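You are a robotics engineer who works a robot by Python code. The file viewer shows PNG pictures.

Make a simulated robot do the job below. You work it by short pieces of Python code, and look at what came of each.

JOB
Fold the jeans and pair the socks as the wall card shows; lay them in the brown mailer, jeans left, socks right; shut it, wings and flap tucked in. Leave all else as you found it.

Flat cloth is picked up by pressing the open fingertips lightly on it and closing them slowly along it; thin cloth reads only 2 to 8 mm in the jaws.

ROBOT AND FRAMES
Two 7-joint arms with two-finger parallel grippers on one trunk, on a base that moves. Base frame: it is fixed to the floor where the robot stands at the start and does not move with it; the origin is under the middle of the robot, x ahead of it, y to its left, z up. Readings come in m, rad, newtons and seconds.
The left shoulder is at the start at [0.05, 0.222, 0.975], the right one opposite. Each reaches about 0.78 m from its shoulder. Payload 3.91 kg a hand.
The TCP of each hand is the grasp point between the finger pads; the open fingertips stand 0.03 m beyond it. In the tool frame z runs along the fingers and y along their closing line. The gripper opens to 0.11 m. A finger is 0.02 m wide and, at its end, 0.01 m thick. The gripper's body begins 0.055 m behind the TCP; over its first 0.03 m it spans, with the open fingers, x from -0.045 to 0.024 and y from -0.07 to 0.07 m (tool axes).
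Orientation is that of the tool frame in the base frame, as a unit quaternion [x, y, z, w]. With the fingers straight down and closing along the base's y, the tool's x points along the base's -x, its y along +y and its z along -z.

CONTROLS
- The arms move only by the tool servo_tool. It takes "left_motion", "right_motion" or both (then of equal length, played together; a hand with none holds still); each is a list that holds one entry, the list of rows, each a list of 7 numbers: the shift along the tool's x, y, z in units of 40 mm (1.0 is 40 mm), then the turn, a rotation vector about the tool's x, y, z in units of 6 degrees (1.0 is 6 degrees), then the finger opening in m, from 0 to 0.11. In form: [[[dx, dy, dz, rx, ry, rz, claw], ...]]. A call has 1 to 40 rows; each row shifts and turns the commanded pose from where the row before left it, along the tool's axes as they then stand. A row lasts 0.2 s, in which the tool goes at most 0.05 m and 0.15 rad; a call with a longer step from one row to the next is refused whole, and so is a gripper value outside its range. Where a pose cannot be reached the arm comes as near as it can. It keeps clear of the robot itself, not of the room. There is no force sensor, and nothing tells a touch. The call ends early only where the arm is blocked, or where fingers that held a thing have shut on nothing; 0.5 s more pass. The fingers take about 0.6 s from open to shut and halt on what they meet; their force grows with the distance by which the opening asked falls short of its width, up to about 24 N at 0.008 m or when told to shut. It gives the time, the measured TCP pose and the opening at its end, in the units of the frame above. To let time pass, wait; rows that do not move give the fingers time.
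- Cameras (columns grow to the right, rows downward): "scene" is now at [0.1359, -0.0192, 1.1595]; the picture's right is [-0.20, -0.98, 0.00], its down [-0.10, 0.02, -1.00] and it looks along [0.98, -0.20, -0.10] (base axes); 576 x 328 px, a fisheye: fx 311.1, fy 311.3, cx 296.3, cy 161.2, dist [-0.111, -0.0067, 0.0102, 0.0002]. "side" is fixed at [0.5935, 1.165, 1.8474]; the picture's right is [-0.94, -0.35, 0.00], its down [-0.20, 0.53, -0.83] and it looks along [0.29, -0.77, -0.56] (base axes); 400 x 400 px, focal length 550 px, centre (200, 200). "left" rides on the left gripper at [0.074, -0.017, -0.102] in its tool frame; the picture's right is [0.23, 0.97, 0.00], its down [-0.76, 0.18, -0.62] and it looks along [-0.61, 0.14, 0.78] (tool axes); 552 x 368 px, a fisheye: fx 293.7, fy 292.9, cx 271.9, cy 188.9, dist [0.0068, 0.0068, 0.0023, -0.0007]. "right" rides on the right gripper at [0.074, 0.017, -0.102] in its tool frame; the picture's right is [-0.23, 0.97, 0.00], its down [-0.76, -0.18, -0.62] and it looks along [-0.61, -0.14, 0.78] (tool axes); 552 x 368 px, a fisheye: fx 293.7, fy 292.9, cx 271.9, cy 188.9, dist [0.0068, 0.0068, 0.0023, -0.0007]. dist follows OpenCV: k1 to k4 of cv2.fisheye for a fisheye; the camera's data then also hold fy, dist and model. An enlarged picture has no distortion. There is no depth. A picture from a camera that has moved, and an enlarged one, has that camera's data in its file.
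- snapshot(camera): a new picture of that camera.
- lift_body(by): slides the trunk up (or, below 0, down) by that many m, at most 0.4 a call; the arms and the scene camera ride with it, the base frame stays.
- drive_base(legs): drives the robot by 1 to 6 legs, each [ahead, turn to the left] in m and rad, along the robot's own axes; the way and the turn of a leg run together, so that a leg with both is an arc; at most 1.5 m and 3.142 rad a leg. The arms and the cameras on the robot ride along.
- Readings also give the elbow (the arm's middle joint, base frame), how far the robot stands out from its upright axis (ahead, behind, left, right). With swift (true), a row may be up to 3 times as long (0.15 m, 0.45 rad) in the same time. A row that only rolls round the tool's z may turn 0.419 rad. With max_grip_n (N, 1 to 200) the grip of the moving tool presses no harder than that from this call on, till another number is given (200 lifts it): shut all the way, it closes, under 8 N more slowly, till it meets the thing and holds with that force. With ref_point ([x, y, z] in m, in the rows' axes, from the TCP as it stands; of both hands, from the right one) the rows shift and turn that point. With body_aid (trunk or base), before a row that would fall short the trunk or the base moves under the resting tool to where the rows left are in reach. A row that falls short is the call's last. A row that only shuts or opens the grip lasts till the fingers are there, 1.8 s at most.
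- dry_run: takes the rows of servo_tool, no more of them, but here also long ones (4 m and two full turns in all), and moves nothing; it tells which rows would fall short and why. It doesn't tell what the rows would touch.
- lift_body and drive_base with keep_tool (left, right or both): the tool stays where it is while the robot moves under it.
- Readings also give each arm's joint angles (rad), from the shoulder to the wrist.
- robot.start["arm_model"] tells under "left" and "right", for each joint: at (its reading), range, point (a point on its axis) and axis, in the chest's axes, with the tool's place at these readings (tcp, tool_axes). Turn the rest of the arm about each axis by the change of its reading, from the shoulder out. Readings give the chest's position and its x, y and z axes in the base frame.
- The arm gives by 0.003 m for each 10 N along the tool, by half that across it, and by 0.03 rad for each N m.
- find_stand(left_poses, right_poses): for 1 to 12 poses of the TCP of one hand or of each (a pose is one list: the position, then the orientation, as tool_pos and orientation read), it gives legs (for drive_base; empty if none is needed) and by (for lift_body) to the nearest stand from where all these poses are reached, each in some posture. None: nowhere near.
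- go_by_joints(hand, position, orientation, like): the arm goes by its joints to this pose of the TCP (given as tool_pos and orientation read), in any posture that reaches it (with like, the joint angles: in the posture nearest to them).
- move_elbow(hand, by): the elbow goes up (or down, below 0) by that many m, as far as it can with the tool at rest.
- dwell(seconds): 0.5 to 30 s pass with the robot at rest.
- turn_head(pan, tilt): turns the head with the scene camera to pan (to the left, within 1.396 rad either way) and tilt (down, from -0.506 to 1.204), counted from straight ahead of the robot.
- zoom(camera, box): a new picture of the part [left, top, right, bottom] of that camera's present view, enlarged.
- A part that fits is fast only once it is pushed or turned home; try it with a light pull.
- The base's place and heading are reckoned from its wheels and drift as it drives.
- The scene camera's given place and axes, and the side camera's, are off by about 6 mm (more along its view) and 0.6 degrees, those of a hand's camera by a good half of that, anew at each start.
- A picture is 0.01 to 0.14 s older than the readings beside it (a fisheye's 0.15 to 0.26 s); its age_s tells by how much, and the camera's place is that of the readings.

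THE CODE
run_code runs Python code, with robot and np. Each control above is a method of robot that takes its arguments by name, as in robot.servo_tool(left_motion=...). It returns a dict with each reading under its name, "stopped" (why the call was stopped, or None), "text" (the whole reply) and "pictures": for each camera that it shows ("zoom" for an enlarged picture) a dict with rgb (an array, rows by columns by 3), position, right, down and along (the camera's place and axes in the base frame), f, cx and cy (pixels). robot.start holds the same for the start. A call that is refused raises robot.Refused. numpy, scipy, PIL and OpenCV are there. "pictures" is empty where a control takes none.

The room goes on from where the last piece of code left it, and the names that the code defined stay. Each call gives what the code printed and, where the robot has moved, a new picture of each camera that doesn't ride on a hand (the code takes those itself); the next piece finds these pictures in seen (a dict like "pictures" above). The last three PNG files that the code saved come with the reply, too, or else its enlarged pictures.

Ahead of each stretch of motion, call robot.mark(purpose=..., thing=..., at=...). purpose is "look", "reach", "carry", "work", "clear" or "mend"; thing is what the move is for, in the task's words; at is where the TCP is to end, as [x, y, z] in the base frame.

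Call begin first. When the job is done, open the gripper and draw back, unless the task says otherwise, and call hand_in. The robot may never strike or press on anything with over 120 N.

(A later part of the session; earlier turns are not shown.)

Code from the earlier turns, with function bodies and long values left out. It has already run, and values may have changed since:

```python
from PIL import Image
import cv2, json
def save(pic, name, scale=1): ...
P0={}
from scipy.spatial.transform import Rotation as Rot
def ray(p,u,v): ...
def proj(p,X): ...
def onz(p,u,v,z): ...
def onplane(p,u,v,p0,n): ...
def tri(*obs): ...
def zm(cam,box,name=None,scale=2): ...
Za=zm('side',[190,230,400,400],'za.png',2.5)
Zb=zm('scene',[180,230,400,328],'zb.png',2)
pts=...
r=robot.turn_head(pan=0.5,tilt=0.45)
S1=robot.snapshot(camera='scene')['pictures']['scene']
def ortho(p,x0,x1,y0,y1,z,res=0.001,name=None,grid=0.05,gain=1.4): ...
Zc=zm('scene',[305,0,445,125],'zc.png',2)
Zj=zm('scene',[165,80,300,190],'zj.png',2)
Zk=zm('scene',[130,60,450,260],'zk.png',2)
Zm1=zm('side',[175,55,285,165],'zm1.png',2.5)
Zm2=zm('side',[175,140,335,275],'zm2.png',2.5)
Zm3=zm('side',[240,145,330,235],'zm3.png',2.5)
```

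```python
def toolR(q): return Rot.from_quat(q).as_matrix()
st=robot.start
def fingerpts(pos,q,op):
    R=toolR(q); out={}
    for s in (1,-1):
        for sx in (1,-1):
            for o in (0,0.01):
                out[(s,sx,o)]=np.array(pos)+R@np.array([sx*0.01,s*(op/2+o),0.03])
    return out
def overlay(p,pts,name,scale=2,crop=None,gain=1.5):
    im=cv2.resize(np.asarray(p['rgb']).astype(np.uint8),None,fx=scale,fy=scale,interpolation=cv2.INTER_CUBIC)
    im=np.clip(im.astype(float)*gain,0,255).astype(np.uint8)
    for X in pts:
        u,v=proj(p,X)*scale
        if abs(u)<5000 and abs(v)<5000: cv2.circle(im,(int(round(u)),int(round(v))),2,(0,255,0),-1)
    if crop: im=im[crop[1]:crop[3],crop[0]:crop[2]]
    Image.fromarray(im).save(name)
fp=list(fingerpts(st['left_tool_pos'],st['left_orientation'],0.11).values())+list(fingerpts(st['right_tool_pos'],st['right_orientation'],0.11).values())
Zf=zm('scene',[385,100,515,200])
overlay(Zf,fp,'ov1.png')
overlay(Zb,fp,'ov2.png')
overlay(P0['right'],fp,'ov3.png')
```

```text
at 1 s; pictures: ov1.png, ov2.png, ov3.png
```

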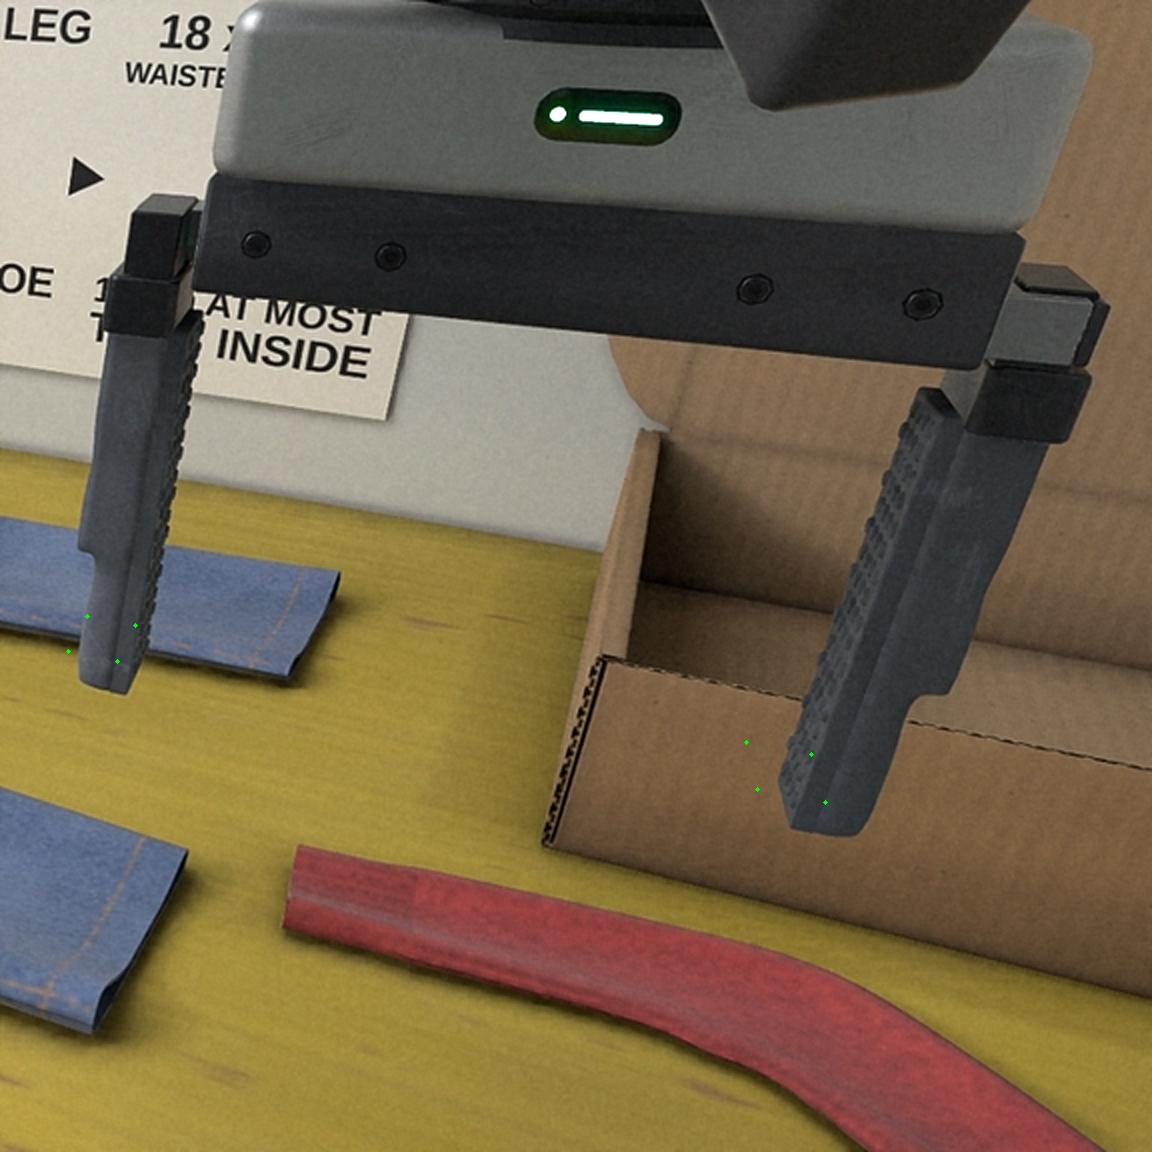

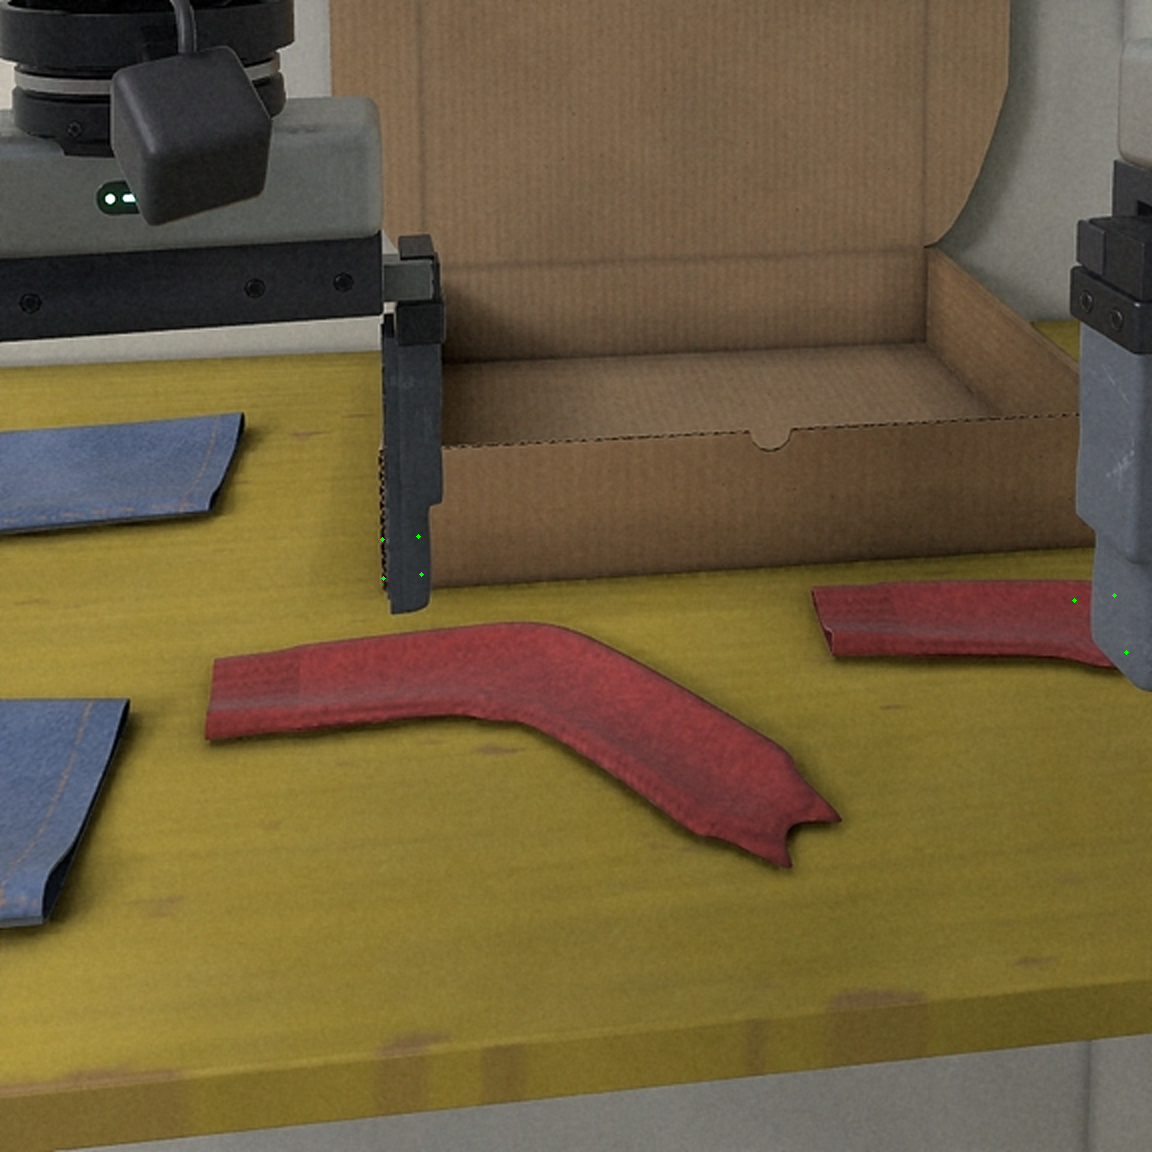

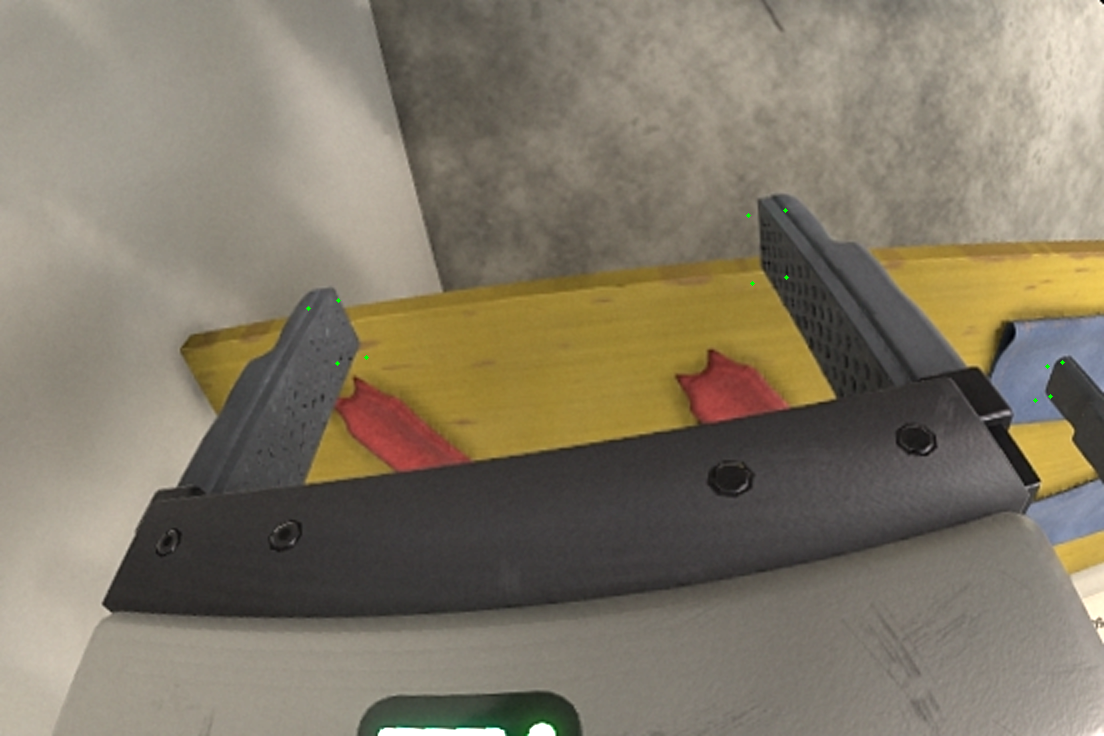

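```python
def tag(p,cam,parent):
    p['cam']=cam; p['Rp']=np.array([parent['right'],parent['down'],parent['along']]).T; return p
for k in P0: tag(P0[k],k,P0[k])
tag(S1,'scene',S1)
for p in (Za,Zm1,Zm2,Zm3): tag(p,'side',P0['side'])
tag(Zb,'scene',P0['scene'])
for p in (Zc,Zj,Zk,Zf): tag(p,'scene',S1)
def snap(cam,name=None,scale=2,gain=1.3):
    p=robot.snapshot(camera=cam)['pictures'][cam]; tag(p,cam,p)
    if name: saveg(p,name,scale,gain)
    return p
def saveg(p,name,scale=2,gain=1.4):
    im=cv2.resize(np.asarray(p['rgb']).astype(np.uint8),None,fx=scale,fy=scale,interpolation=cv2.INTER_CUBIC)
    Image.fromarray(np.clip(im.astype(float)*gain,0,255).astype(np.uint8)).save(name)
def zm(cam,box,name=None,scale=2,gain=1.5):
    par=robot.snapshot(camera=cam)['pictures'][cam]
    p=robot.zoom(camera=cam,box=[int(b) for b in box])['pictures']['zoom']; tag(p,cam,par)
    if name: saveg(p,name,scale,gain)
    return p
Zs=zm('side',[15,130,255,380],'zs.png',2.5)
Zl=zm('scene',[455,10,575,240],'zl.png',2)
Zr=zm('right',[60,90,552,300],'zr.png',2)
print(onz(Zk,830/2,1030/2,0),onz(Zk,200/2,690/2,0))
```

```text
[1.0512 0.1954 0.    ] [1.2315 1.6953 0.    ]
at 1 s; pictures: zs.png, zl.png, zr.png
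```

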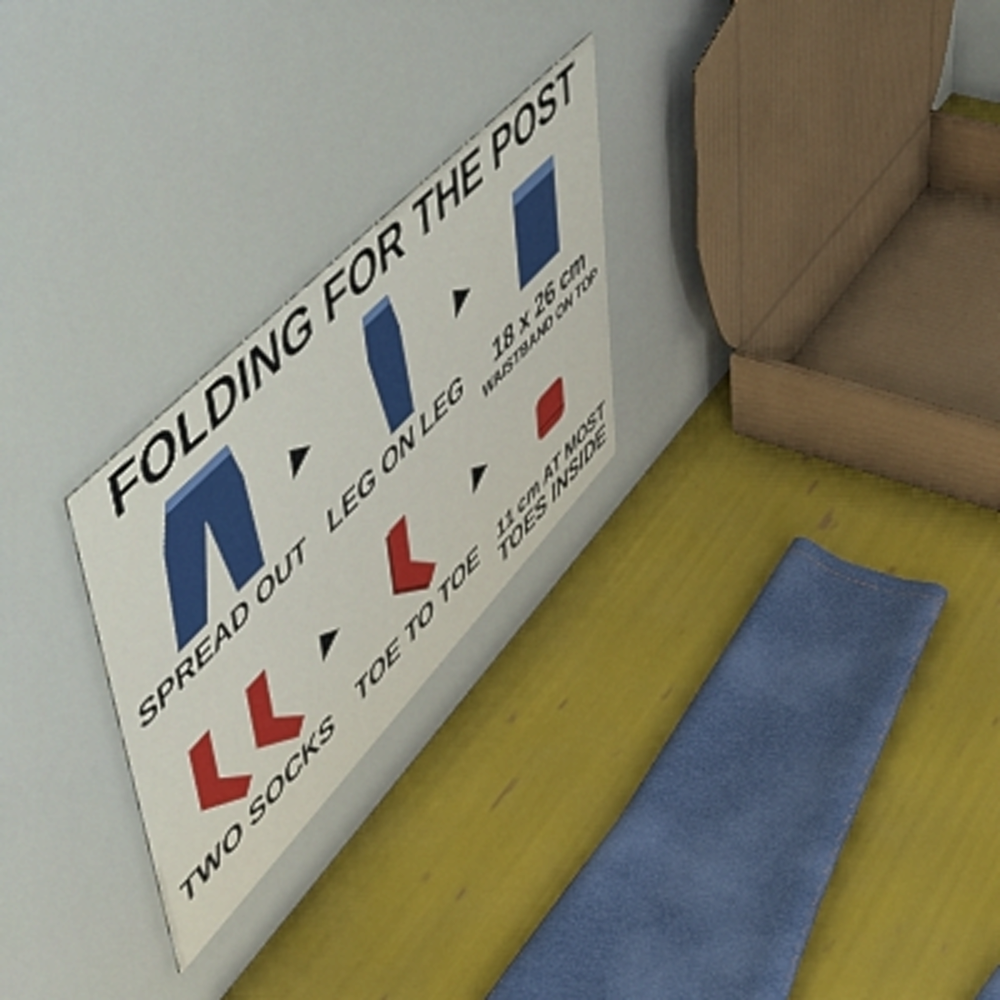

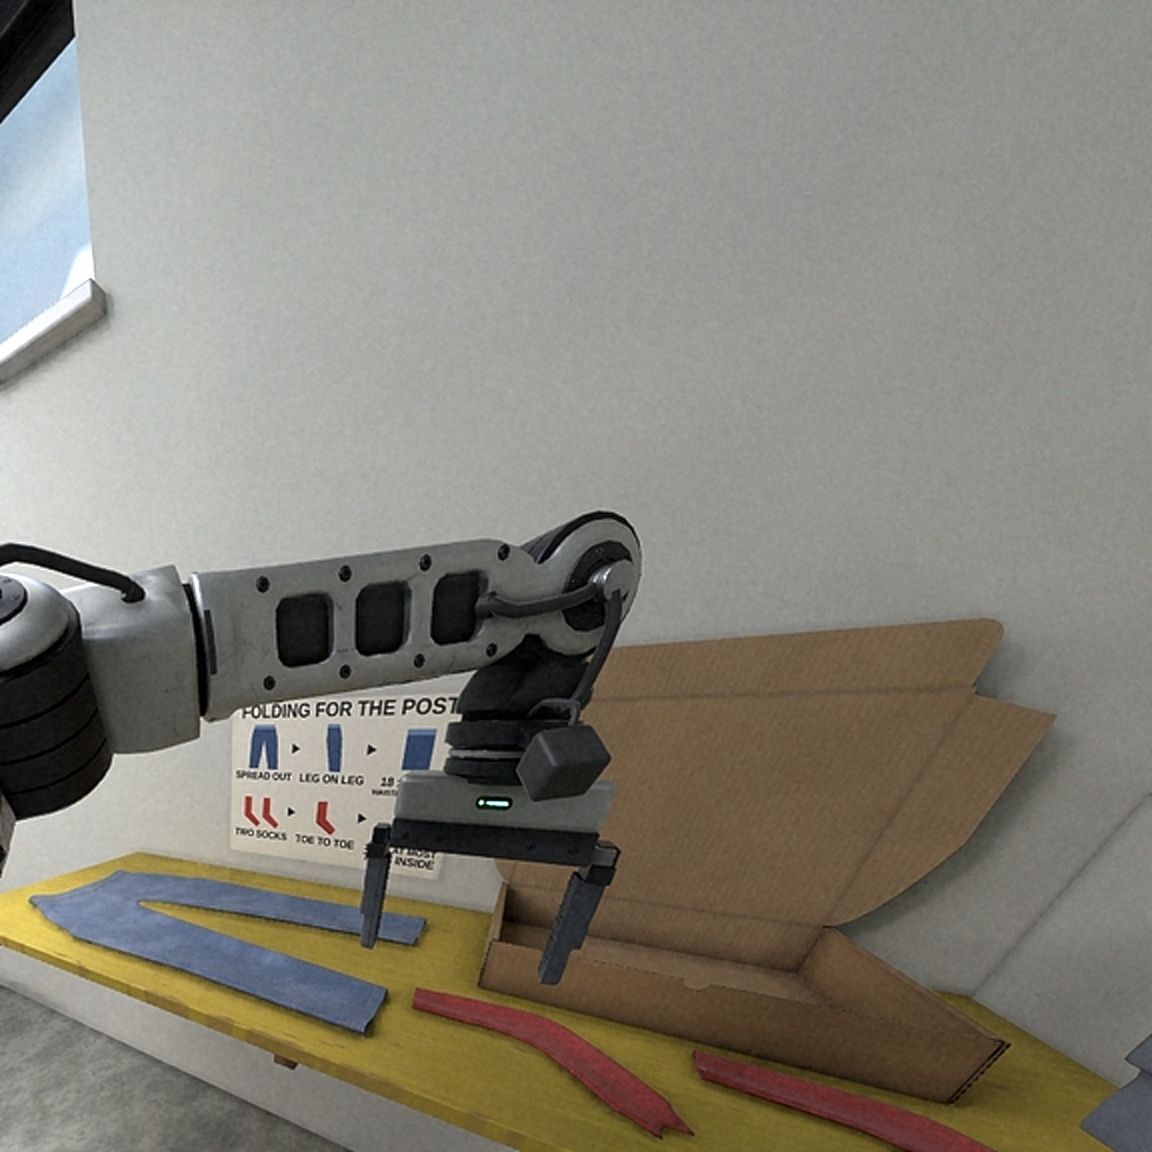

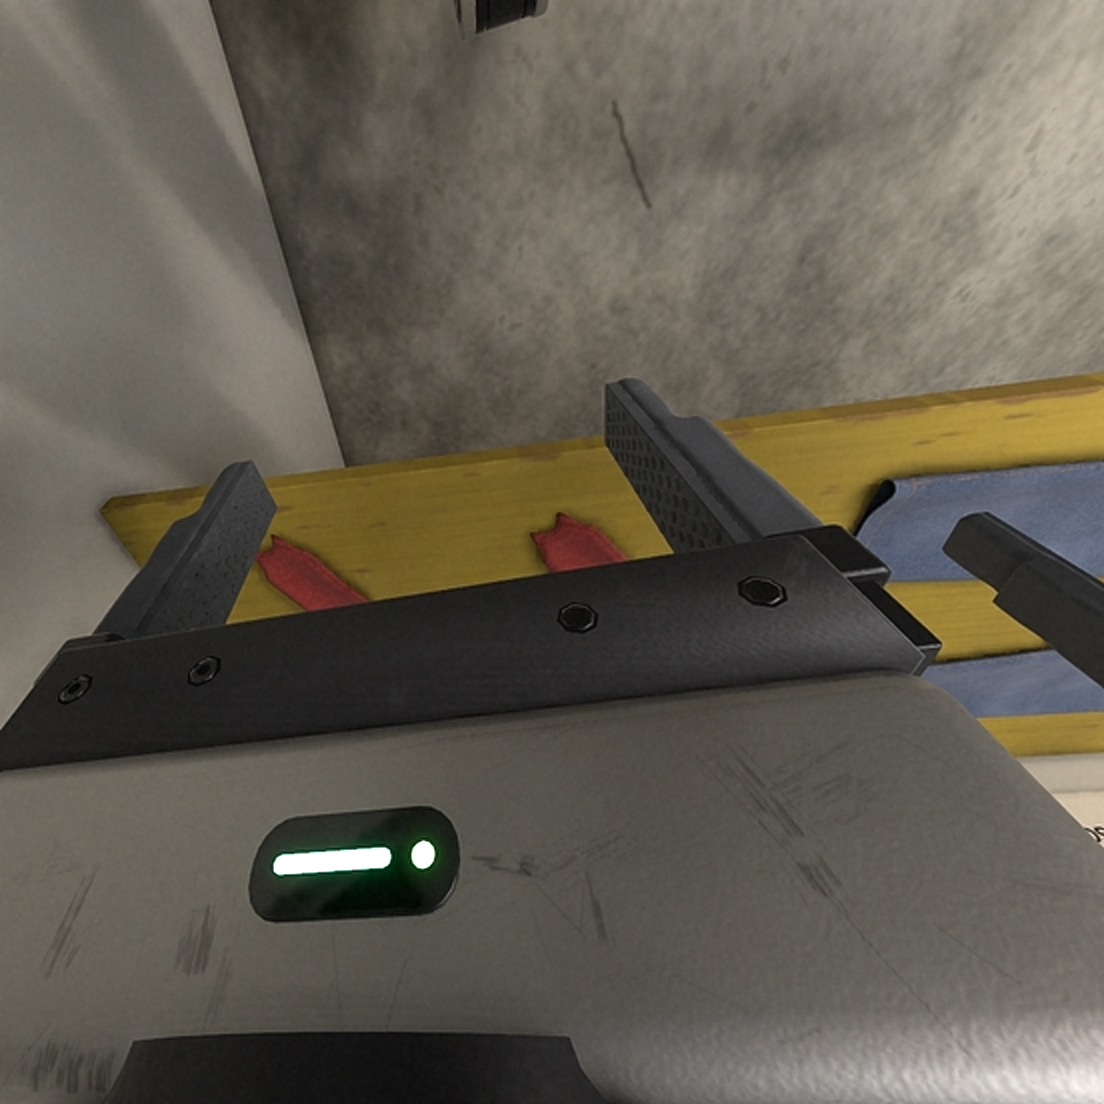

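```python
from scipy.optimize import least_squares
CAL={c:np.zeros(6) for c in ['scene','side','left','right']}
def cor(p,cal=None):
    cal=CAL if cal is None else cal
    c=cal[p['cam']]; Rp=p['Rp']; dR=Rp@Rot.from_rotvec(c[3:]).as_matrix()@Rp.T
    q=dict(p); q['position']=np.array(p['position'])+Rp@c[:3]
    for k in ('right','down','along'): q[k]=dR@np.array(p[k])
    return q
S0=P0['scene']
def o(p,u,v,s): return (p,u/s,v/s)
OBS={k:list(v) for k,v in pts.items()}
OBS['sock1 toe a']+= [o(Zr,529,533,2),o(Zl,693,1134,2)]
OBS['sock1 toe b']+= [o(Zr,559,512,2),o(Zl,661,1138,2)]
OBS['sock1 cuff far']+=[o(Zf,299,846,2)]
OBS['sock1 cuff near']+=[o(Zf,282,928,2)]
OBS['hem near far']+=[o(Zf,188,850,2)]
OBS['hem far far']+=[o(Zf,339,571,2)]
OBS['hem far near']+=[o(Zf,291,676,2)]
del OBS['notch']; del OBS['hem near near']
OBS.update({
'cardBR':[o(Zs,617,465,2.5),o(Zf,386,419,2),o(Zc,931,1073,2)],
'cardBL':[o(Zs,180,973,2.5),o(Zc,36,940,2),o(Zk,649,386,2)],
'ar2':[o(Zs,471,295,2.5),o(Zc,667,511,2)],
'ar1':[o(Zs,311,456,2.5),o(Zc,334,506,2)],
'ar3':[o(Zs,340,637,2.5),o(Zc,313,781,2)],
'ar4':[o(Zs,487,471,2.5),o(Zc,623,810,2),o(Zf,103,178,2)],
'FLtop':[o(Zm2,718,737,2.5),o(Zf,598,657,2),o(Zl,493,941,2)],
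'FLbot':[o(Zm2,706,862,2.5),o(Zf,543,845,2),o(Zl,479,985,2)],
'BLtop':[o(Zm2,112,568,2.5),o(Zf,640,430,2),o(Zs,731,354,2.5)],
'FRtop':[o(Zm2,950,308,2.5),o(Zm3,968,352,2.5),o(Zl,1010,1045,2)],
'BRtopin':[o(Zm2,425,190,2.5),o(Zb,927,246,2),o(Zl,826,927,2),o(Zm3,33,145,2.5)],
'BRbotin':[o(Zm2,421,301,2.5),o(Zb,925,342,2),o(Zl,797,971,2),o(Zm3,26,345,2.5)],
'RwingTop':[o(Zm1,703,234,2.5),o(Zl,1055,716,2),o(S0,774,281,2)],
'RflapCr':[o(Zm1,640,218,2.5),o(Zl,975,687,2),o(S0,736,262,2)],
'LwingTop':[o(Zm1,78,848,2.5),o(S0,459,283,2)],
'LflapCr':[o(Zm1,174,662,2.5),o(S0,501,262,2)],
'tabBR':[o(Zm2,456,161,2.5),o(Zl,973,996,2),o(Zm3,88,92,2.5)],
'tabFR':[o(Zr,101,510,2),o(S0,1007,609,2),o(P0['right'],181,348,2)],
})
# known finger corners: (pic,u,v,hand pose,(sx,sy),opening)
LP=(st['left_tool_pos'],st['left_orientation']); RP=(st['right_tool_pos'],st['right_orientation'])
FOBS=[(*o(Zf,127,693,2),LP,(1,1),.11),(*o(Zf,792,827,2),LP,(1,-1),.11),(*o(Zf,779,783,2),LP,(-1,-1),.11),(*o(Zb,391,612,2),LP,(1,-1),.11),
(*o(Zr,605,385,2),RP,(1,1),.11),(*o(Zr,606,445,2),RP,(-1,1),.11),(*o(Zr,251,461,2),RP,(1,-1),.11),(*o(Zr,277,508,2),RP,(-1,-1),.11),
(*o(P0['left'],755,308,2),LP,(1,1),.11),(*o(P0['left'],729,356,2),LP,(-1,1),.11),(*o(P0['left'],323,215,2),LP,(1,-1),.11),(*o(P0['left'],321,282,2),LP,(-1,-1),.11),
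(*o(Zr,942,549,2),LP,(-1,-1),.11)][:-1]
def runBA(OBS,FOBS):
    names=list(OBS); cams=list(CAL)
    X0=np.array([tri(*OBS[n])[0] for n in names])
    def unpack(x): return {c:x[6*i:6*i+6] for i,c in enumerate(cams)}, x[24:27], x[27:].reshape(-1,3)
    def res(x):
        cal,fg,X=unpack(x); r=[]
        for c in cams:
            s=1 if c in('scene','side') else 0.55
            r+=list(cal[c][:3]/(np.array([.004,.004,.007])*s))+list(cal[c][3:]/(0.007*s))
        r+=list((fg-np.array([.01,0,.03]))/np.array([.0015,.002,.0015]))
        cache={}
        def C(p):
            if id(p) not in cache: cache[id(p)]=cor(p,cal)
            return cache[id(p)]
        for n,Xi in zip(names,X):
            for p,u,v in OBS[n]:
                d=np.linalg.norm(Xi-p['position']); sig=np.hypot(0.8,p['f']*0.001/d)
                r+=list((proj(C(p),Xi)-[u,v])/sig)
        for p,u,v,(pos,q),(sx,sy),op in FOBS:
            Xi=np.array(pos)+toolR(q)@np.array([sx*fg[0],sy*(op/2+fg[1]),fg[2]])
            d=np.linalg.norm(Xi-p['position']); sig=np.hypot(0.8,p['f']*0.0007/d)
            r+=list((proj(C(p),Xi)-[u,v])/sig)
        return np.array(r)
    s=least_squares(res,np.r_[np.zeros(24),.01,0,.03,X0.ravel()],loss='soft_l1',x_scale=0.003)
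    cal,fg,X=unpack(s.x); print('rms',np.sqrt(np.mean(s.fun**2)),'max',np.abs(s.fun).max(),'finger',fg)
    return cal,dict(zip(names,X))
cal,XX=runBA(OBS,FOBS)
for c in cal: print(c,cal[c][:3],np.degrees(cal[c][3:]))
for n in XX: print(n,XX[n])
CAL.update(cal)
```

```text
rms 0.6029797228906556 max 4.536613464427311 finger [0.0094 0.0012 0.0303]
scene [-0.0003 -0.0062  0.0039] [ 0.1852 -0.1732  0.2512]
side [-0.0002 -0.0006 -0.0012] [-0.364  -0.2395  0.1824]
left [ 0.0001 -0.0011  0.0037] [0.0415 0.0179 0.1134]
right [0.     0.0027 0.0036] [-0.0664 -0.2024 -0.0275]
sock1 toe a [ 0.5786 -0.192   0.8031]
sock1 toe b [ 0.5615 -0.1656  0.8019]
sock1 cuff far [0.7236 0.0514 0.8069]
sock1 cuff near [0.6747 0.05   0.8031]
hem near far [0.6996 0.0849 0.8083]
hem far far [0.9829 0.0611 0.814 ]
hem far near [0.8707 0.069  0.8059]
sock2 cuff far [ 0.7256 -0.2333  0.8066]
sock2 cuff near [ 0.6767 -0.2263  0.8033]
cardBR [1.1215 0.0575 0.8492]
cardBL [1.1657 0.5548 0.8489]
ar2 [1.1356 0.2181 1.0927]
ar1 [1.1496 0.3833 1.0923]
ar3 [1.1494 0.3832 0.9565]
ar4 [1.1361 0.2188 0.957 ]
FLtop [ 0.7768 -0.025   0.8748]
FLbot [ 0.7758 -0.0251  0.8018]
BLtop [ 1.0744 -0.0491  0.8743]
FRtop [ 0.7414 -0.4205  0.8737]
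BRtopin [ 1.0361 -0.435   0.8778]
BRbotin [ 1.0353 -0.4349  0.8044]
RwingTop [ 1.0327 -0.4932  1.1392]
RflapCr [ 1.0387 -0.4297  1.1693]
LwingTop [1.0779 0.0003 1.1389]
LflapCr [ 1.0723 -0.0635  1.1689]
tabBR [ 1.0665 -0.6133  0.7951]
tabFR [ 0.4669 -0.5472  0.806 ]
at 1 s; pictures: none, as the robot has not moved
```

```python
ZT=0.800
TH=np.radians(-5.05)
RT=Rot.from_euler('z',TH).as_matrix()   # table frame (u,v,z) -> base
def W(u,v=None,z=None):
    p=np.array(u,float) if v is None else np.array([u,v,z],float)
    return p@RT.T
def T(p): return np.asarray(p,float)@RT
def orthoT(p,u0,u1,v0,v1,z,res=0.001,name=None,grid=0.05,gain=1.5,marks=None):
    p=cor(p)
    xs=np.arange(u1,u0,-res); ys=np.arange(v1,v0,-res)
    Y,X=np.meshgrid(ys,xs); Pw=W(np.stack([X,Y,np.full_like(X,z)],-1))
    uv=proj(p,Pw).astype(np.float32)
    im=cv2.remap(np.asarray(p['rgb']).astype(np.uint8),uv[...,0]-0.5,uv[...,1]-0.5,cv2.INTER_CUBIC)
    im=np.clip(im.astype(float)*gain,0,255).astype(np.uint8)
    if grid:
        ov=im.copy()
        for gx in np.arange(np.ceil(u0/grid-1e-6)*grid,u1,grid):
            v=int(round((u1-gx)/res)); cv2.line(ov,(0,v),(im.shape[1],v),(255,255,255),1)
            for I in (im,ov): cv2.putText(I,'%.2f'%gx,(2,v-2),0,0.45,(255,255,255),1)
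        for gy in np.arange(np.ceil(v0/grid-1e-6)*grid,v1,grid):
            u=int(round((v1-gy)/res)); cv2.line(ov,(u,0),(u,im.shape[0]),(255,255,255),1)
            for I in (im,ov): cv2.putText(I,'%.2f'%gy,(u+2,12),0,0.45,(255,255,255),1)
        im=cv2.addWeighted(im,0.75,ov,0.25,0)
    for m in (marks or []):
        cv2.circle(im,(int(round((v1-m[1])/res)),int(round((u1-m[0])/res))),3,(0,255,0),-1)
    if name: Image.fromarray(im).save(name)
    return im
for n in ['FLtop','FRtop','BLtop','BRtopin','RwingTop','LwingTop','RflapCr','LflapCr','tabBR','tabFR','cardBL','cardBR']: print(n,T(XX[n]))
orthoT(Zk,0.45,1.15,0.0,1.0,0.807,res=0.0008,name='o1.png')
orthoT(Za,0.45,1.0,-0.5,0.5,0.805,res=0.0008,name='o2.png')
# arm model
AM=robot.start['arm_model']
def fk(side,q,allp=False):
    m=AM[side]; R=np.eye(3); t=np.zeros(3); P=[];A=[]
    for i in range(7):
        a=np.array(m['axis'][i]); a=a/np.linalg.norm(a); p=np.array(m['point'][i])
        P.append(R@p+t); A.append(R@a)
        Ri=Rot.from_rotvec(a*(q[i]-m['at'][i])).as_matrix()
        t=R@(p-Ri@p)+t; R=R@Ri
    pos=R@np.array(m['tcp'])+t; Rt=R@np.array(m['tool_axes']).T
    return (pos,Rt,np.array(P),np.array(A)) if allp else (pos,Rt)
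def ik(side,pos,Rt,q0,it=80):
    lo,hi=np.array(AM[side]['range']).T; lo=lo+0.03; hi=hi-0.03; q=np.clip(np.array(q0,float),lo,hi)
    for _ in range(it):
        p,R,P,A=fk(side,q,True)
        e=np.r_[pos-p,0.2*Rot.from_matrix(Rt@R.T).as_rotvec()]
        if np.linalg.norm(e)<2e-4: break
        J=np.vstack([np.cross(A,p-P).T,0.2*A.T]); free=np.ones(7,bool)
        for _k in range(3):
            Jf=J*free; dq=Jf.T@np.linalg.solve(Jf@Jf.T+2e-4*np.eye(6),e)
            bad=((q<=lo+1e-6)&(dq<0))|((q>=hi-1e-6)&(dq>0))
            if not bad.any(): break
            free&=~bad
        q=np.clip(q+dq*min(1,0.3/(np.abs(dq).max()+1e-9)),lo,hi)
    return q,np.linalg.norm(e)
for s in ('left','right'):
    p,R,P,A=fk(s,np.zeros(7)+[0,0,0,0.035,0,0,0],True); print(s,p,'\n',P)
```

```text
FLtop [0.776  0.0434 0.8748]
FRtop [ 0.7756 -0.3536  0.8737]
BLtop [1.0746 0.0457 0.8743]
BRtopin [ 1.0703 -0.3421  0.8778]
RwingTop [ 1.0721 -0.4004  1.1392]
LwingTop [1.0736 0.0952 1.1389]
RflapCr [ 1.0724 -0.3366  1.1693]
LflapCr [1.0737 0.0312 1.1689]
tabBR [ 1.1163 -0.5171  0.7951]
tabFR [ 0.5132 -0.504   0.806 ]
cardBL [1.1124 0.6553 0.8489]
cardBR [1.112  0.156  0.8492]
left [ 0.0669  0.2222 -0.776 ] 
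 [[ 0.05    0.1578  0.    ]
 [ 0.05    0.2222  0.    ]
 [ 0.05    0.2222 -0.0893]
 [ 0.07    0.2222 -0.2976]
 [ 0.0533  0.2222 -0.3904]
 [ 0.0602  0.2222 -0.5862]
 [ 0.0621  0.2222 -0.6411]]
right [ 0.0667 -0.222  -0.776 ] 
 [[ 0.05   -0.1578  0.    ]
 [ 0.05   -0.2222  0.    ]
 [ 0.05   -0.2222 -0.0893]
 [ 0.07   -0.2221 -0.2977]
 [ 0.0532 -0.2222 -0.3905]
 [ 0.0601 -0.2221 -0.5861]
 [ 0.062  -0.2221 -0.6411]]
at 1 s; pictures: o1.png, o2.png
```

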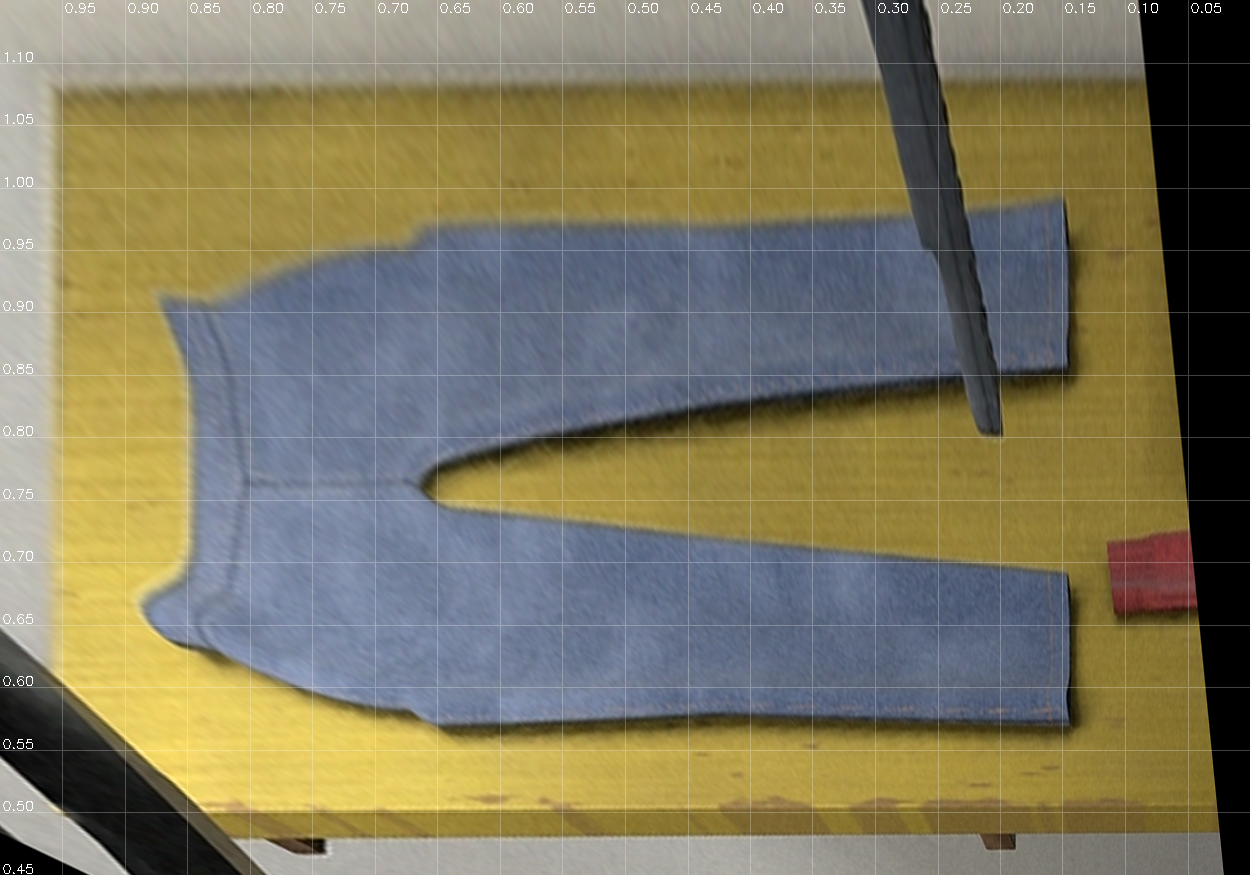

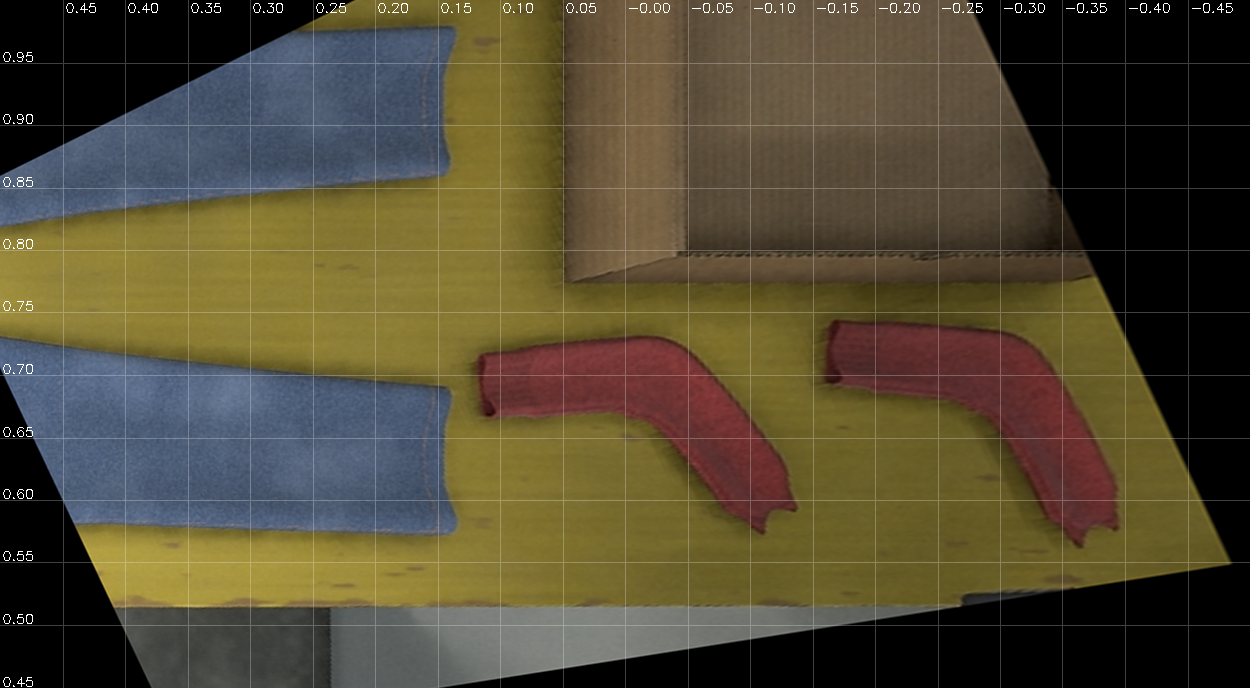

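```python
print(onz(cor(S1),10/2,330/2,0.75),onz(cor(S1),10/2,400/2,0.0))
robot.mark(purpose='look',thing='jeans',at=[0.4795,0.0316,1.0003])
r=robot.turn_head(pan=0.0,tilt=1.1)
S2=snap('scene','s2.png'); print(S2['position'],S2['along'])
```

```text
[0.0617 1.7616 0.75  ] [-0.1889  3.5506  0.    ]
[0.1057 0.     1.0698] [ 0.4531  0.0005 -0.8915]
at 3 s; pictures: scene, side, s2.png
```

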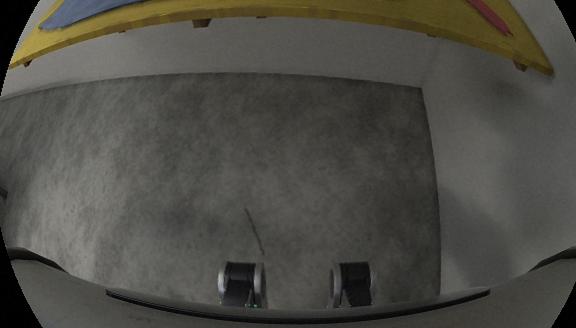

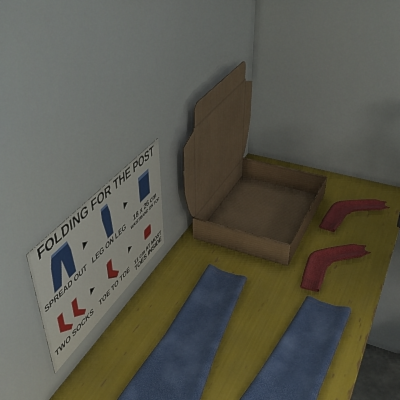

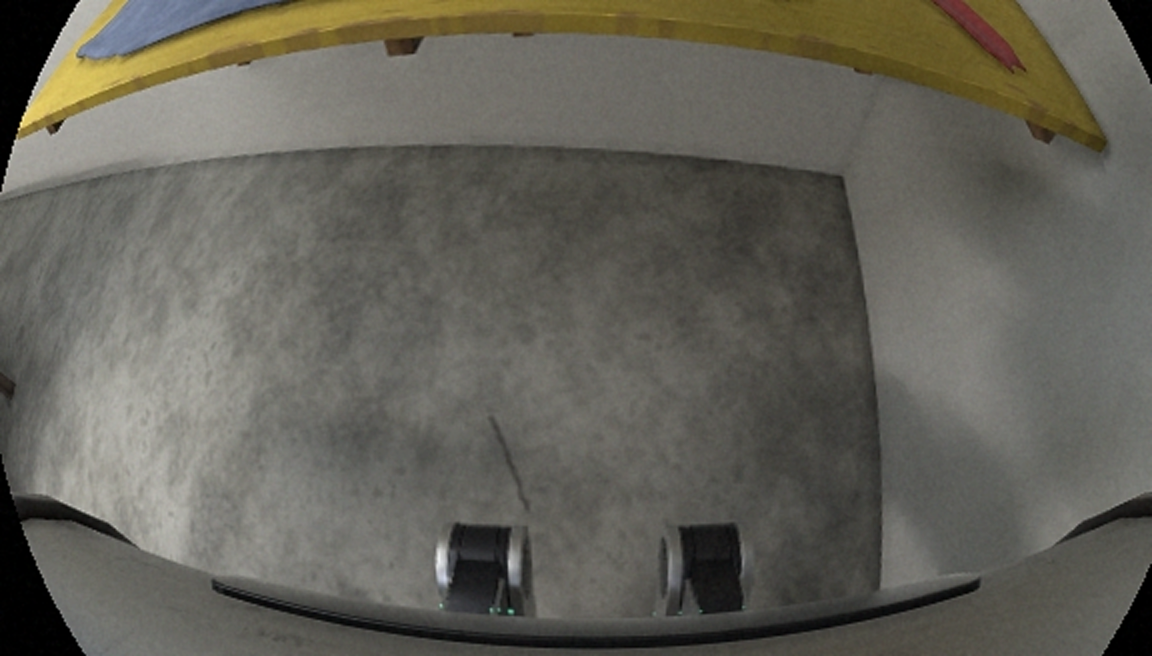

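```python
print(tri((cor(S2),708/2,523/2),(cor(Zr),503/2,29/2)))
print(ray(cor(S2),708/2,523/2),ray(cor(S2),482/2,523/2),ray(cor(S2),590/2,617/2))
for px in [(881,560),(875,370),(843,177),(500,145),(5,380)]: print(T(onz(cor(S2),px[0]/2,px[1]/2,0)))
Zw=zm('scene',[200,200,400,328],'zw.png',1.5)
```

```text
(array([ 0.2107, -0.1203,  0.4031]), [0.0034, 0.0034])
(array([0.1129, 0.0003, 1.0691]), array([ 0.139 , -0.1797, -0.9739])) (array([0.1129, 0.0003, 1.0691]), array([ 0.1402,  0.1807, -0.9735])) (array([0.1129, 0.0003, 1.0691]), array([-0.0126,  0.0088, -0.9999]))
[ 0.2026 -0.5223  0.    ]
[ 0.5974 -0.5228  0.    ]
[ 1.1115 -0.5185  0.    ]
[1.1142 0.325  0.    ]
[0.2566 2.1046 0.    ]
at 3 s; pictures: zw.png
```

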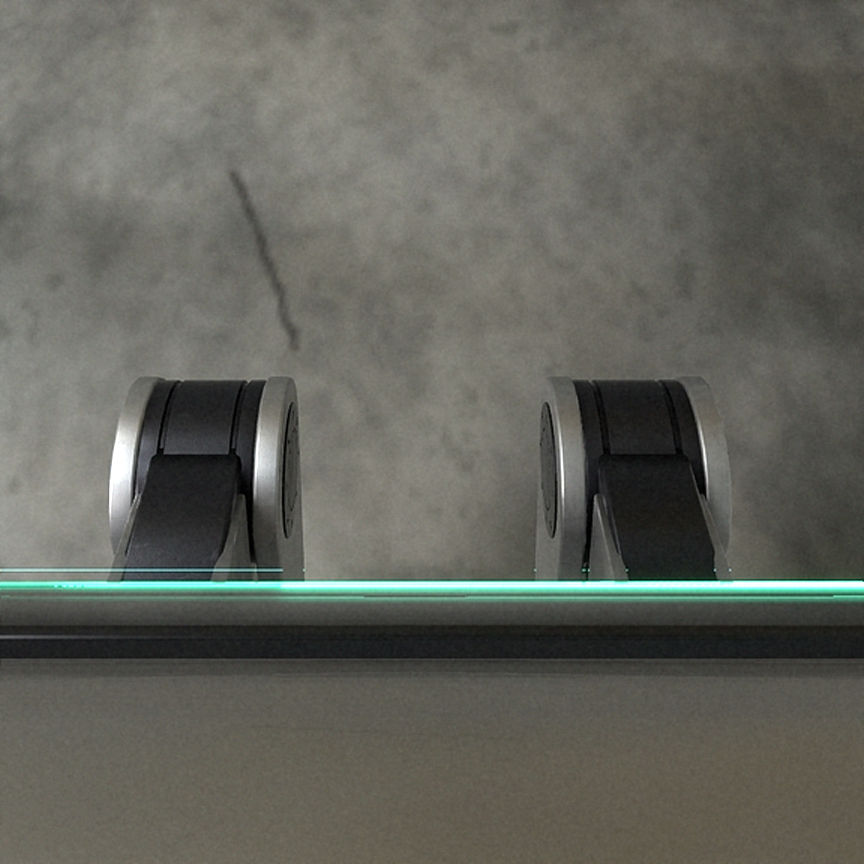

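```python
G0={'th':TH,'t':np.zeros(2)}
G=dict(G0)
def GR(g): return Rot.from_euler('z',g['th']).as_matrix()
def W(p,g=None):
    g=g or G; return np.asarray(p,float)@GR(g).T+np.r_[g['t'],0]
def T(p,g=None):
    g=g or G; return (np.asarray(p,float)-np.r_[g['t'],0])@GR(g)
def cT(p,g=None):
    g=g or (G0 if p['cam']=='side' else p.get('G',G0))
    q=cor(p); R=GR(g); q['position']=T(q['position'],g)
    for k in ('right','down','along'): q[k]=np.array(q[k])@R
    return q
def tag(p,cam,parent):
    p['cam']=cam; p['Rp']=np.array([parent['right'],parent['down'],parent['along']]).T; p['G']=G; return p
def orthoT(p,u0,u1,v0,v1,z,res=0.001,name=None,grid=0.05,gain=1.5,marks=None):
    p=cT(p)
    xs=np.arange(u1,u0,-res); ys=np.arange(v1,v0,-res)
    Y,X=np.meshgrid(ys,xs); Pw=np.stack([X,Y,np.full_like(X,z)],-1)
    uv=proj(p,Pw).astype(np.float32)
    im=cv2.remap(np.asarray(p['rgb']).astype(np.uint8),uv[...,0]-0.5,uv[...,1]-0.5,cv2.INTER_CUBIC)
    im=np.clip(im.astype(float)*gain,0,255).astype(np.uint8)
    if grid:
        ov=im.copy()
        for gx in np.arange(np.ceil(u0/grid-1e-6)*grid,u1,grid):
            v=int(round((u1-gx)/res)); cv2.line(ov,(0,v),(im.shape[1],v),(255,255,255),1)
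            for I in (im,ov): cv2.putText(I,'%.2f'%gx,(2,v-2),0,0.45,(255,255,255),1)
        for gy in np.arange(np.ceil(v0/grid-1e-6)*grid,v1,grid):
            u=int(round((v1-gy)/res)); cv2.line(ov,(u,0),(u,im.shape[0]),(255,255,255),1)
            for I in (im,ov): cv2.putText(I,'%.2f'%gy,(u+2,12),0,0.45,(255,255,255),1)
        im=cv2.addWeighted(im,0.75,ov,0.25,0)
    for m in (marks or []):
        cv2.circle(im,(int(round((v1-m[1])/res)),int(round((u1-m[0])/res))),3,(0,255,0),-1)
    if name: Image.fromarray(im).save(name)
    return im
XT={n:T(X,G0) for n,X in XX.items()}
def sim_legs(s,legs,dense=False):
    u,v,h=s; out=[]
    for d,a in legs:
        for i in range(40):
            h+=a/80; u+=d/40*np.cos(h); v+=d/40*np.sin(h); h+=a/80; out.append((u,v,h))
    return np.array(out) if dense else np.array([u,v,h])
def baseT(r):
    x,y,h=r['robot x, y, heading']; p=T([x,y,0]); return np.array([p[0],p[1],h-G['th']])
b0=baseT(r); print(b0)
def f(x): return sim_legs(b0,[[x[0],1.25],[x[1],0],[0.30,-1.25-b0[2]],[0.05,0]])[:2]-[0.355,0.48]
s=least_squares(lambda x: np.r_[f([0.06,x[0]])],[0.2]); print(s.x,s.fun)
def f2(x): return sim_legs(b0,[[0.06,x[0]],[x[1],0],[0.25,-x[0]-b0[2]],[0.05,0]])[:2]-[0.355,0.48]
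s=least_squares(f2,[1.25,0.3]); x=s.x
legs=[[0.06,x[0]],[x[1],0],[0.25,-x[0]-b0[2]],[0.05,0]]; print(legs,s.fun)
tr=sim_legs(b0,legs,True); print('max chest u',(tr[:,0]+0.112*np.cos(tr[:,2])+0.17*np.abs(np.sin(tr[:,2]))).max())
```

```text
[-0.0016  0.0007  0.0901]
[0.2732] [ 0.0163 -0.0038]
[[0.06, np.float64(1.2228084787965638)], [np.float64(0.31141019404557074), 0], [0.25, np.float64(-1.3129476060222776)], [0.05, 0]] [ 0. -0.]
max chest u 0.46700000000000913
at 3 s; pictures: none, as the robot has not moved
```

```python
robot.mark(purpose='reach',thing='jeans',at=[0.88,0.44,1.15])
r=robot.lift_body(by=0.15)
r=robot.drive_base(legs=[[float(a),float(b)] for a,b in legs]); print(r['text']); print(baseT(r))
G=dict(G)
S3=snap('scene','s3.png')
orthoT(S3,0.45,1.15,0.0,1.0,0.807,res=0.0008,name='o1.png');
```

```text
time_s: 14.7
left_tool_pos: [0.8897, 0.4311, 1.1503]
left_orientation: [0.04, 0.999, 0.0, 0.001]
left_opening: 0.1099
left_joint angles: [2.176, 0.157, -1.824, 1.126, -0.972, 1.703, -2.208]
left_elbow: [0.726, 0.663, 1.29]
right_tool_pos: [0.7668, 0.1688, 1.1739]
right_orientation: [0.041, 0.999, 0.0, 0.0]
right_opening: 0.1099
right_joint angles: [-0.485, 2.342, 0.946, 1.747, -0.857, 1.702, -2.382]
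right_elbow: [0.536, 0.003, 1.314]
trunk travel left (down, up): [-0.367, 0.115]
robot x, y, heading: [0.4117, 0.4403, -0.086]
stands out: [0.53, 0.29, 0.32, 0.5]
chest position: [0.4091, 0.4392, 1.1254]
chest axes: [[0.9966, -0.082, 0.0003], [0.082, 0.9966, 0.0], [-0.0003, 0.0, 1.0]]
head pan, tilt: [0.002, 1.101]
[0.3713 0.4748 0.0021]
at 15 s; pictures: scene, side, s3.png, o1.png
```

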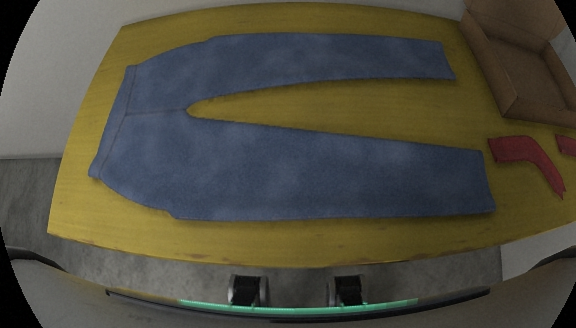

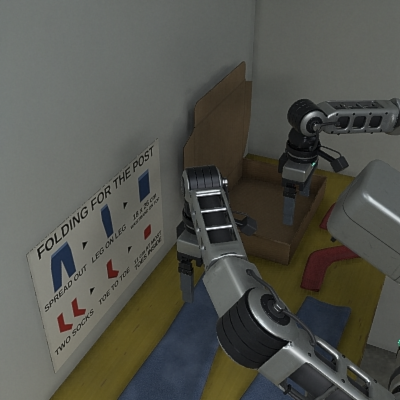

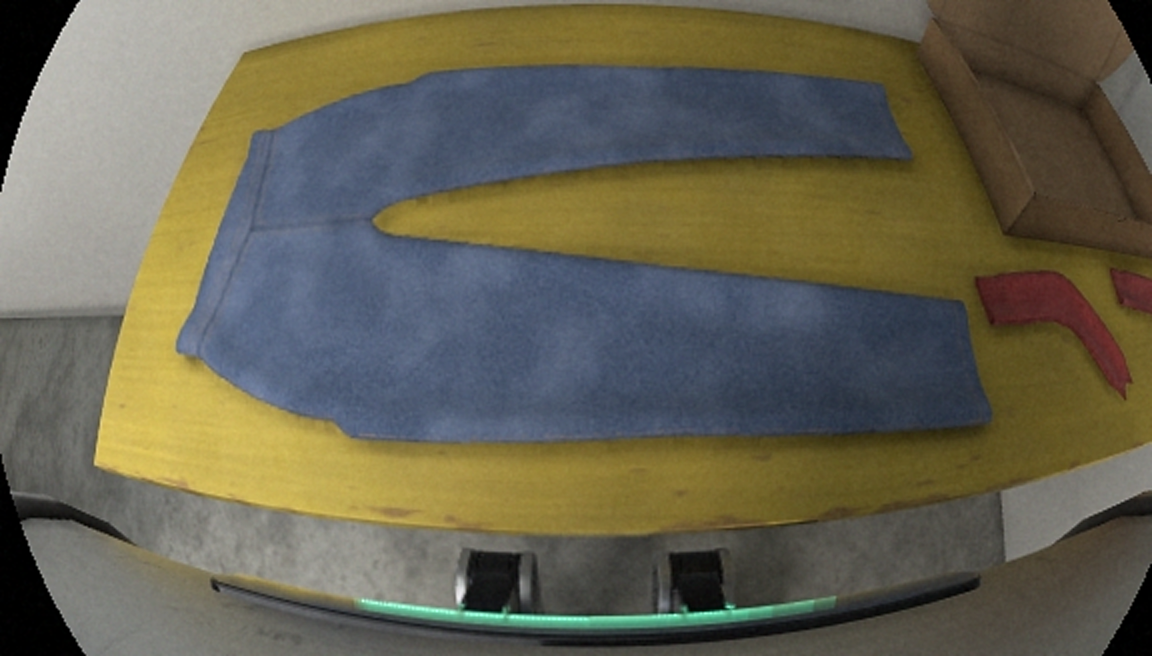

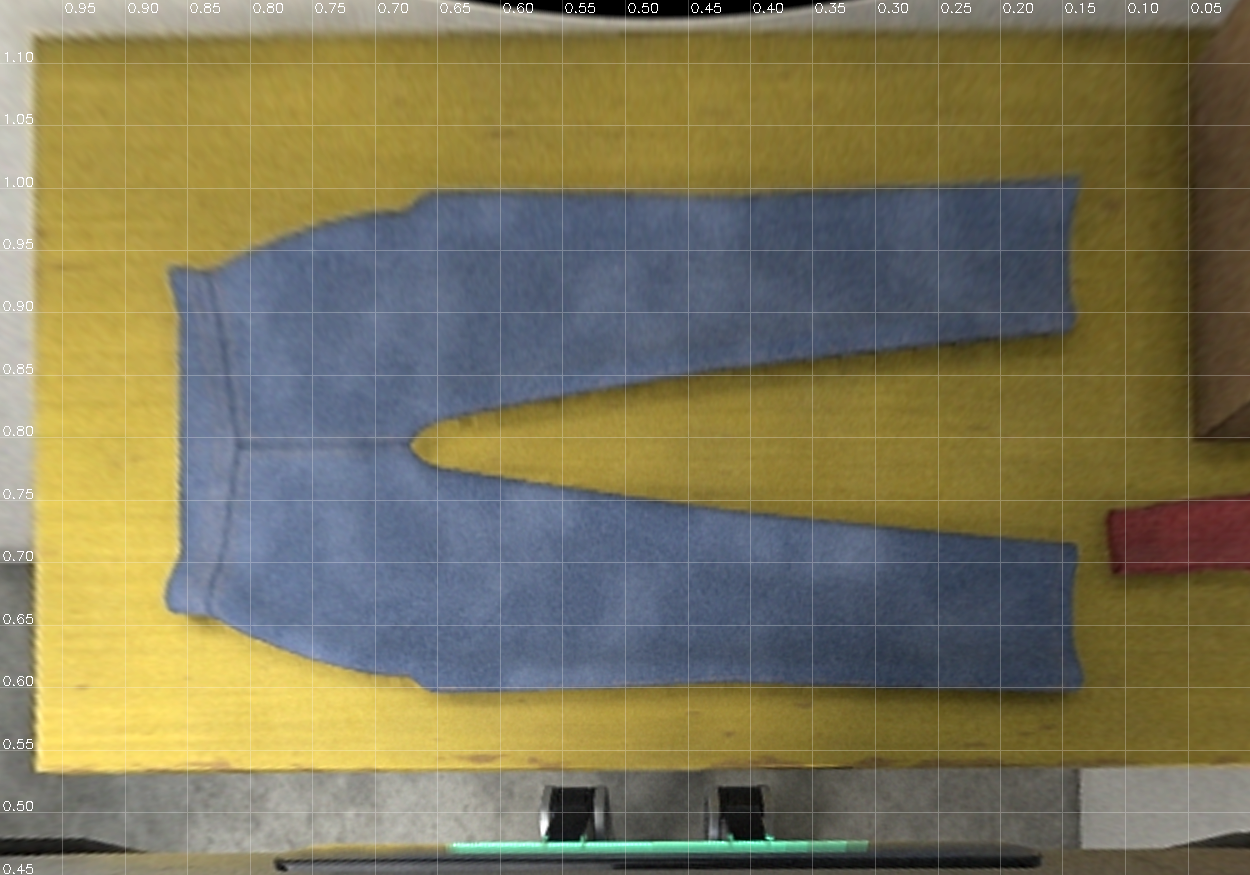

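```python
def locate(pobs,lobs,apply=True):
    # pobs: (pic,u,v,XT); lobs: (pic,u,v,axis,value,z)
    def res(x):
        g={'th':x[0],'t':x[1:]}; r=[]
        for p,u,v,X in pobs:
            q=cT(p,g); r+=list((onz(q,u,v,X[2])-X)[:2])
        for p,u,v,ax,val,z in lobs:
            r.append(onz(cT(p,g),u,v,z)[ax]-val)
        return np.array(r)
    s=least_squares(res,np.r_[G['th'],G['t']])
    print('th',np.degrees(s.x[0]),'t',s.x[1:],'res mm',(s.fun*1000).round(1))
    if apply: G['th']=s.x[0]; G['t']=s.x[1:].copy()
Z3=zm('scene',[420,10,576,200],'z3.png',2)
HL=snap('left','hl.png'); HR=snap('right','hr.png')
```

```text
at 15 s; pictures: z3.png, hl.png, hr.png
```

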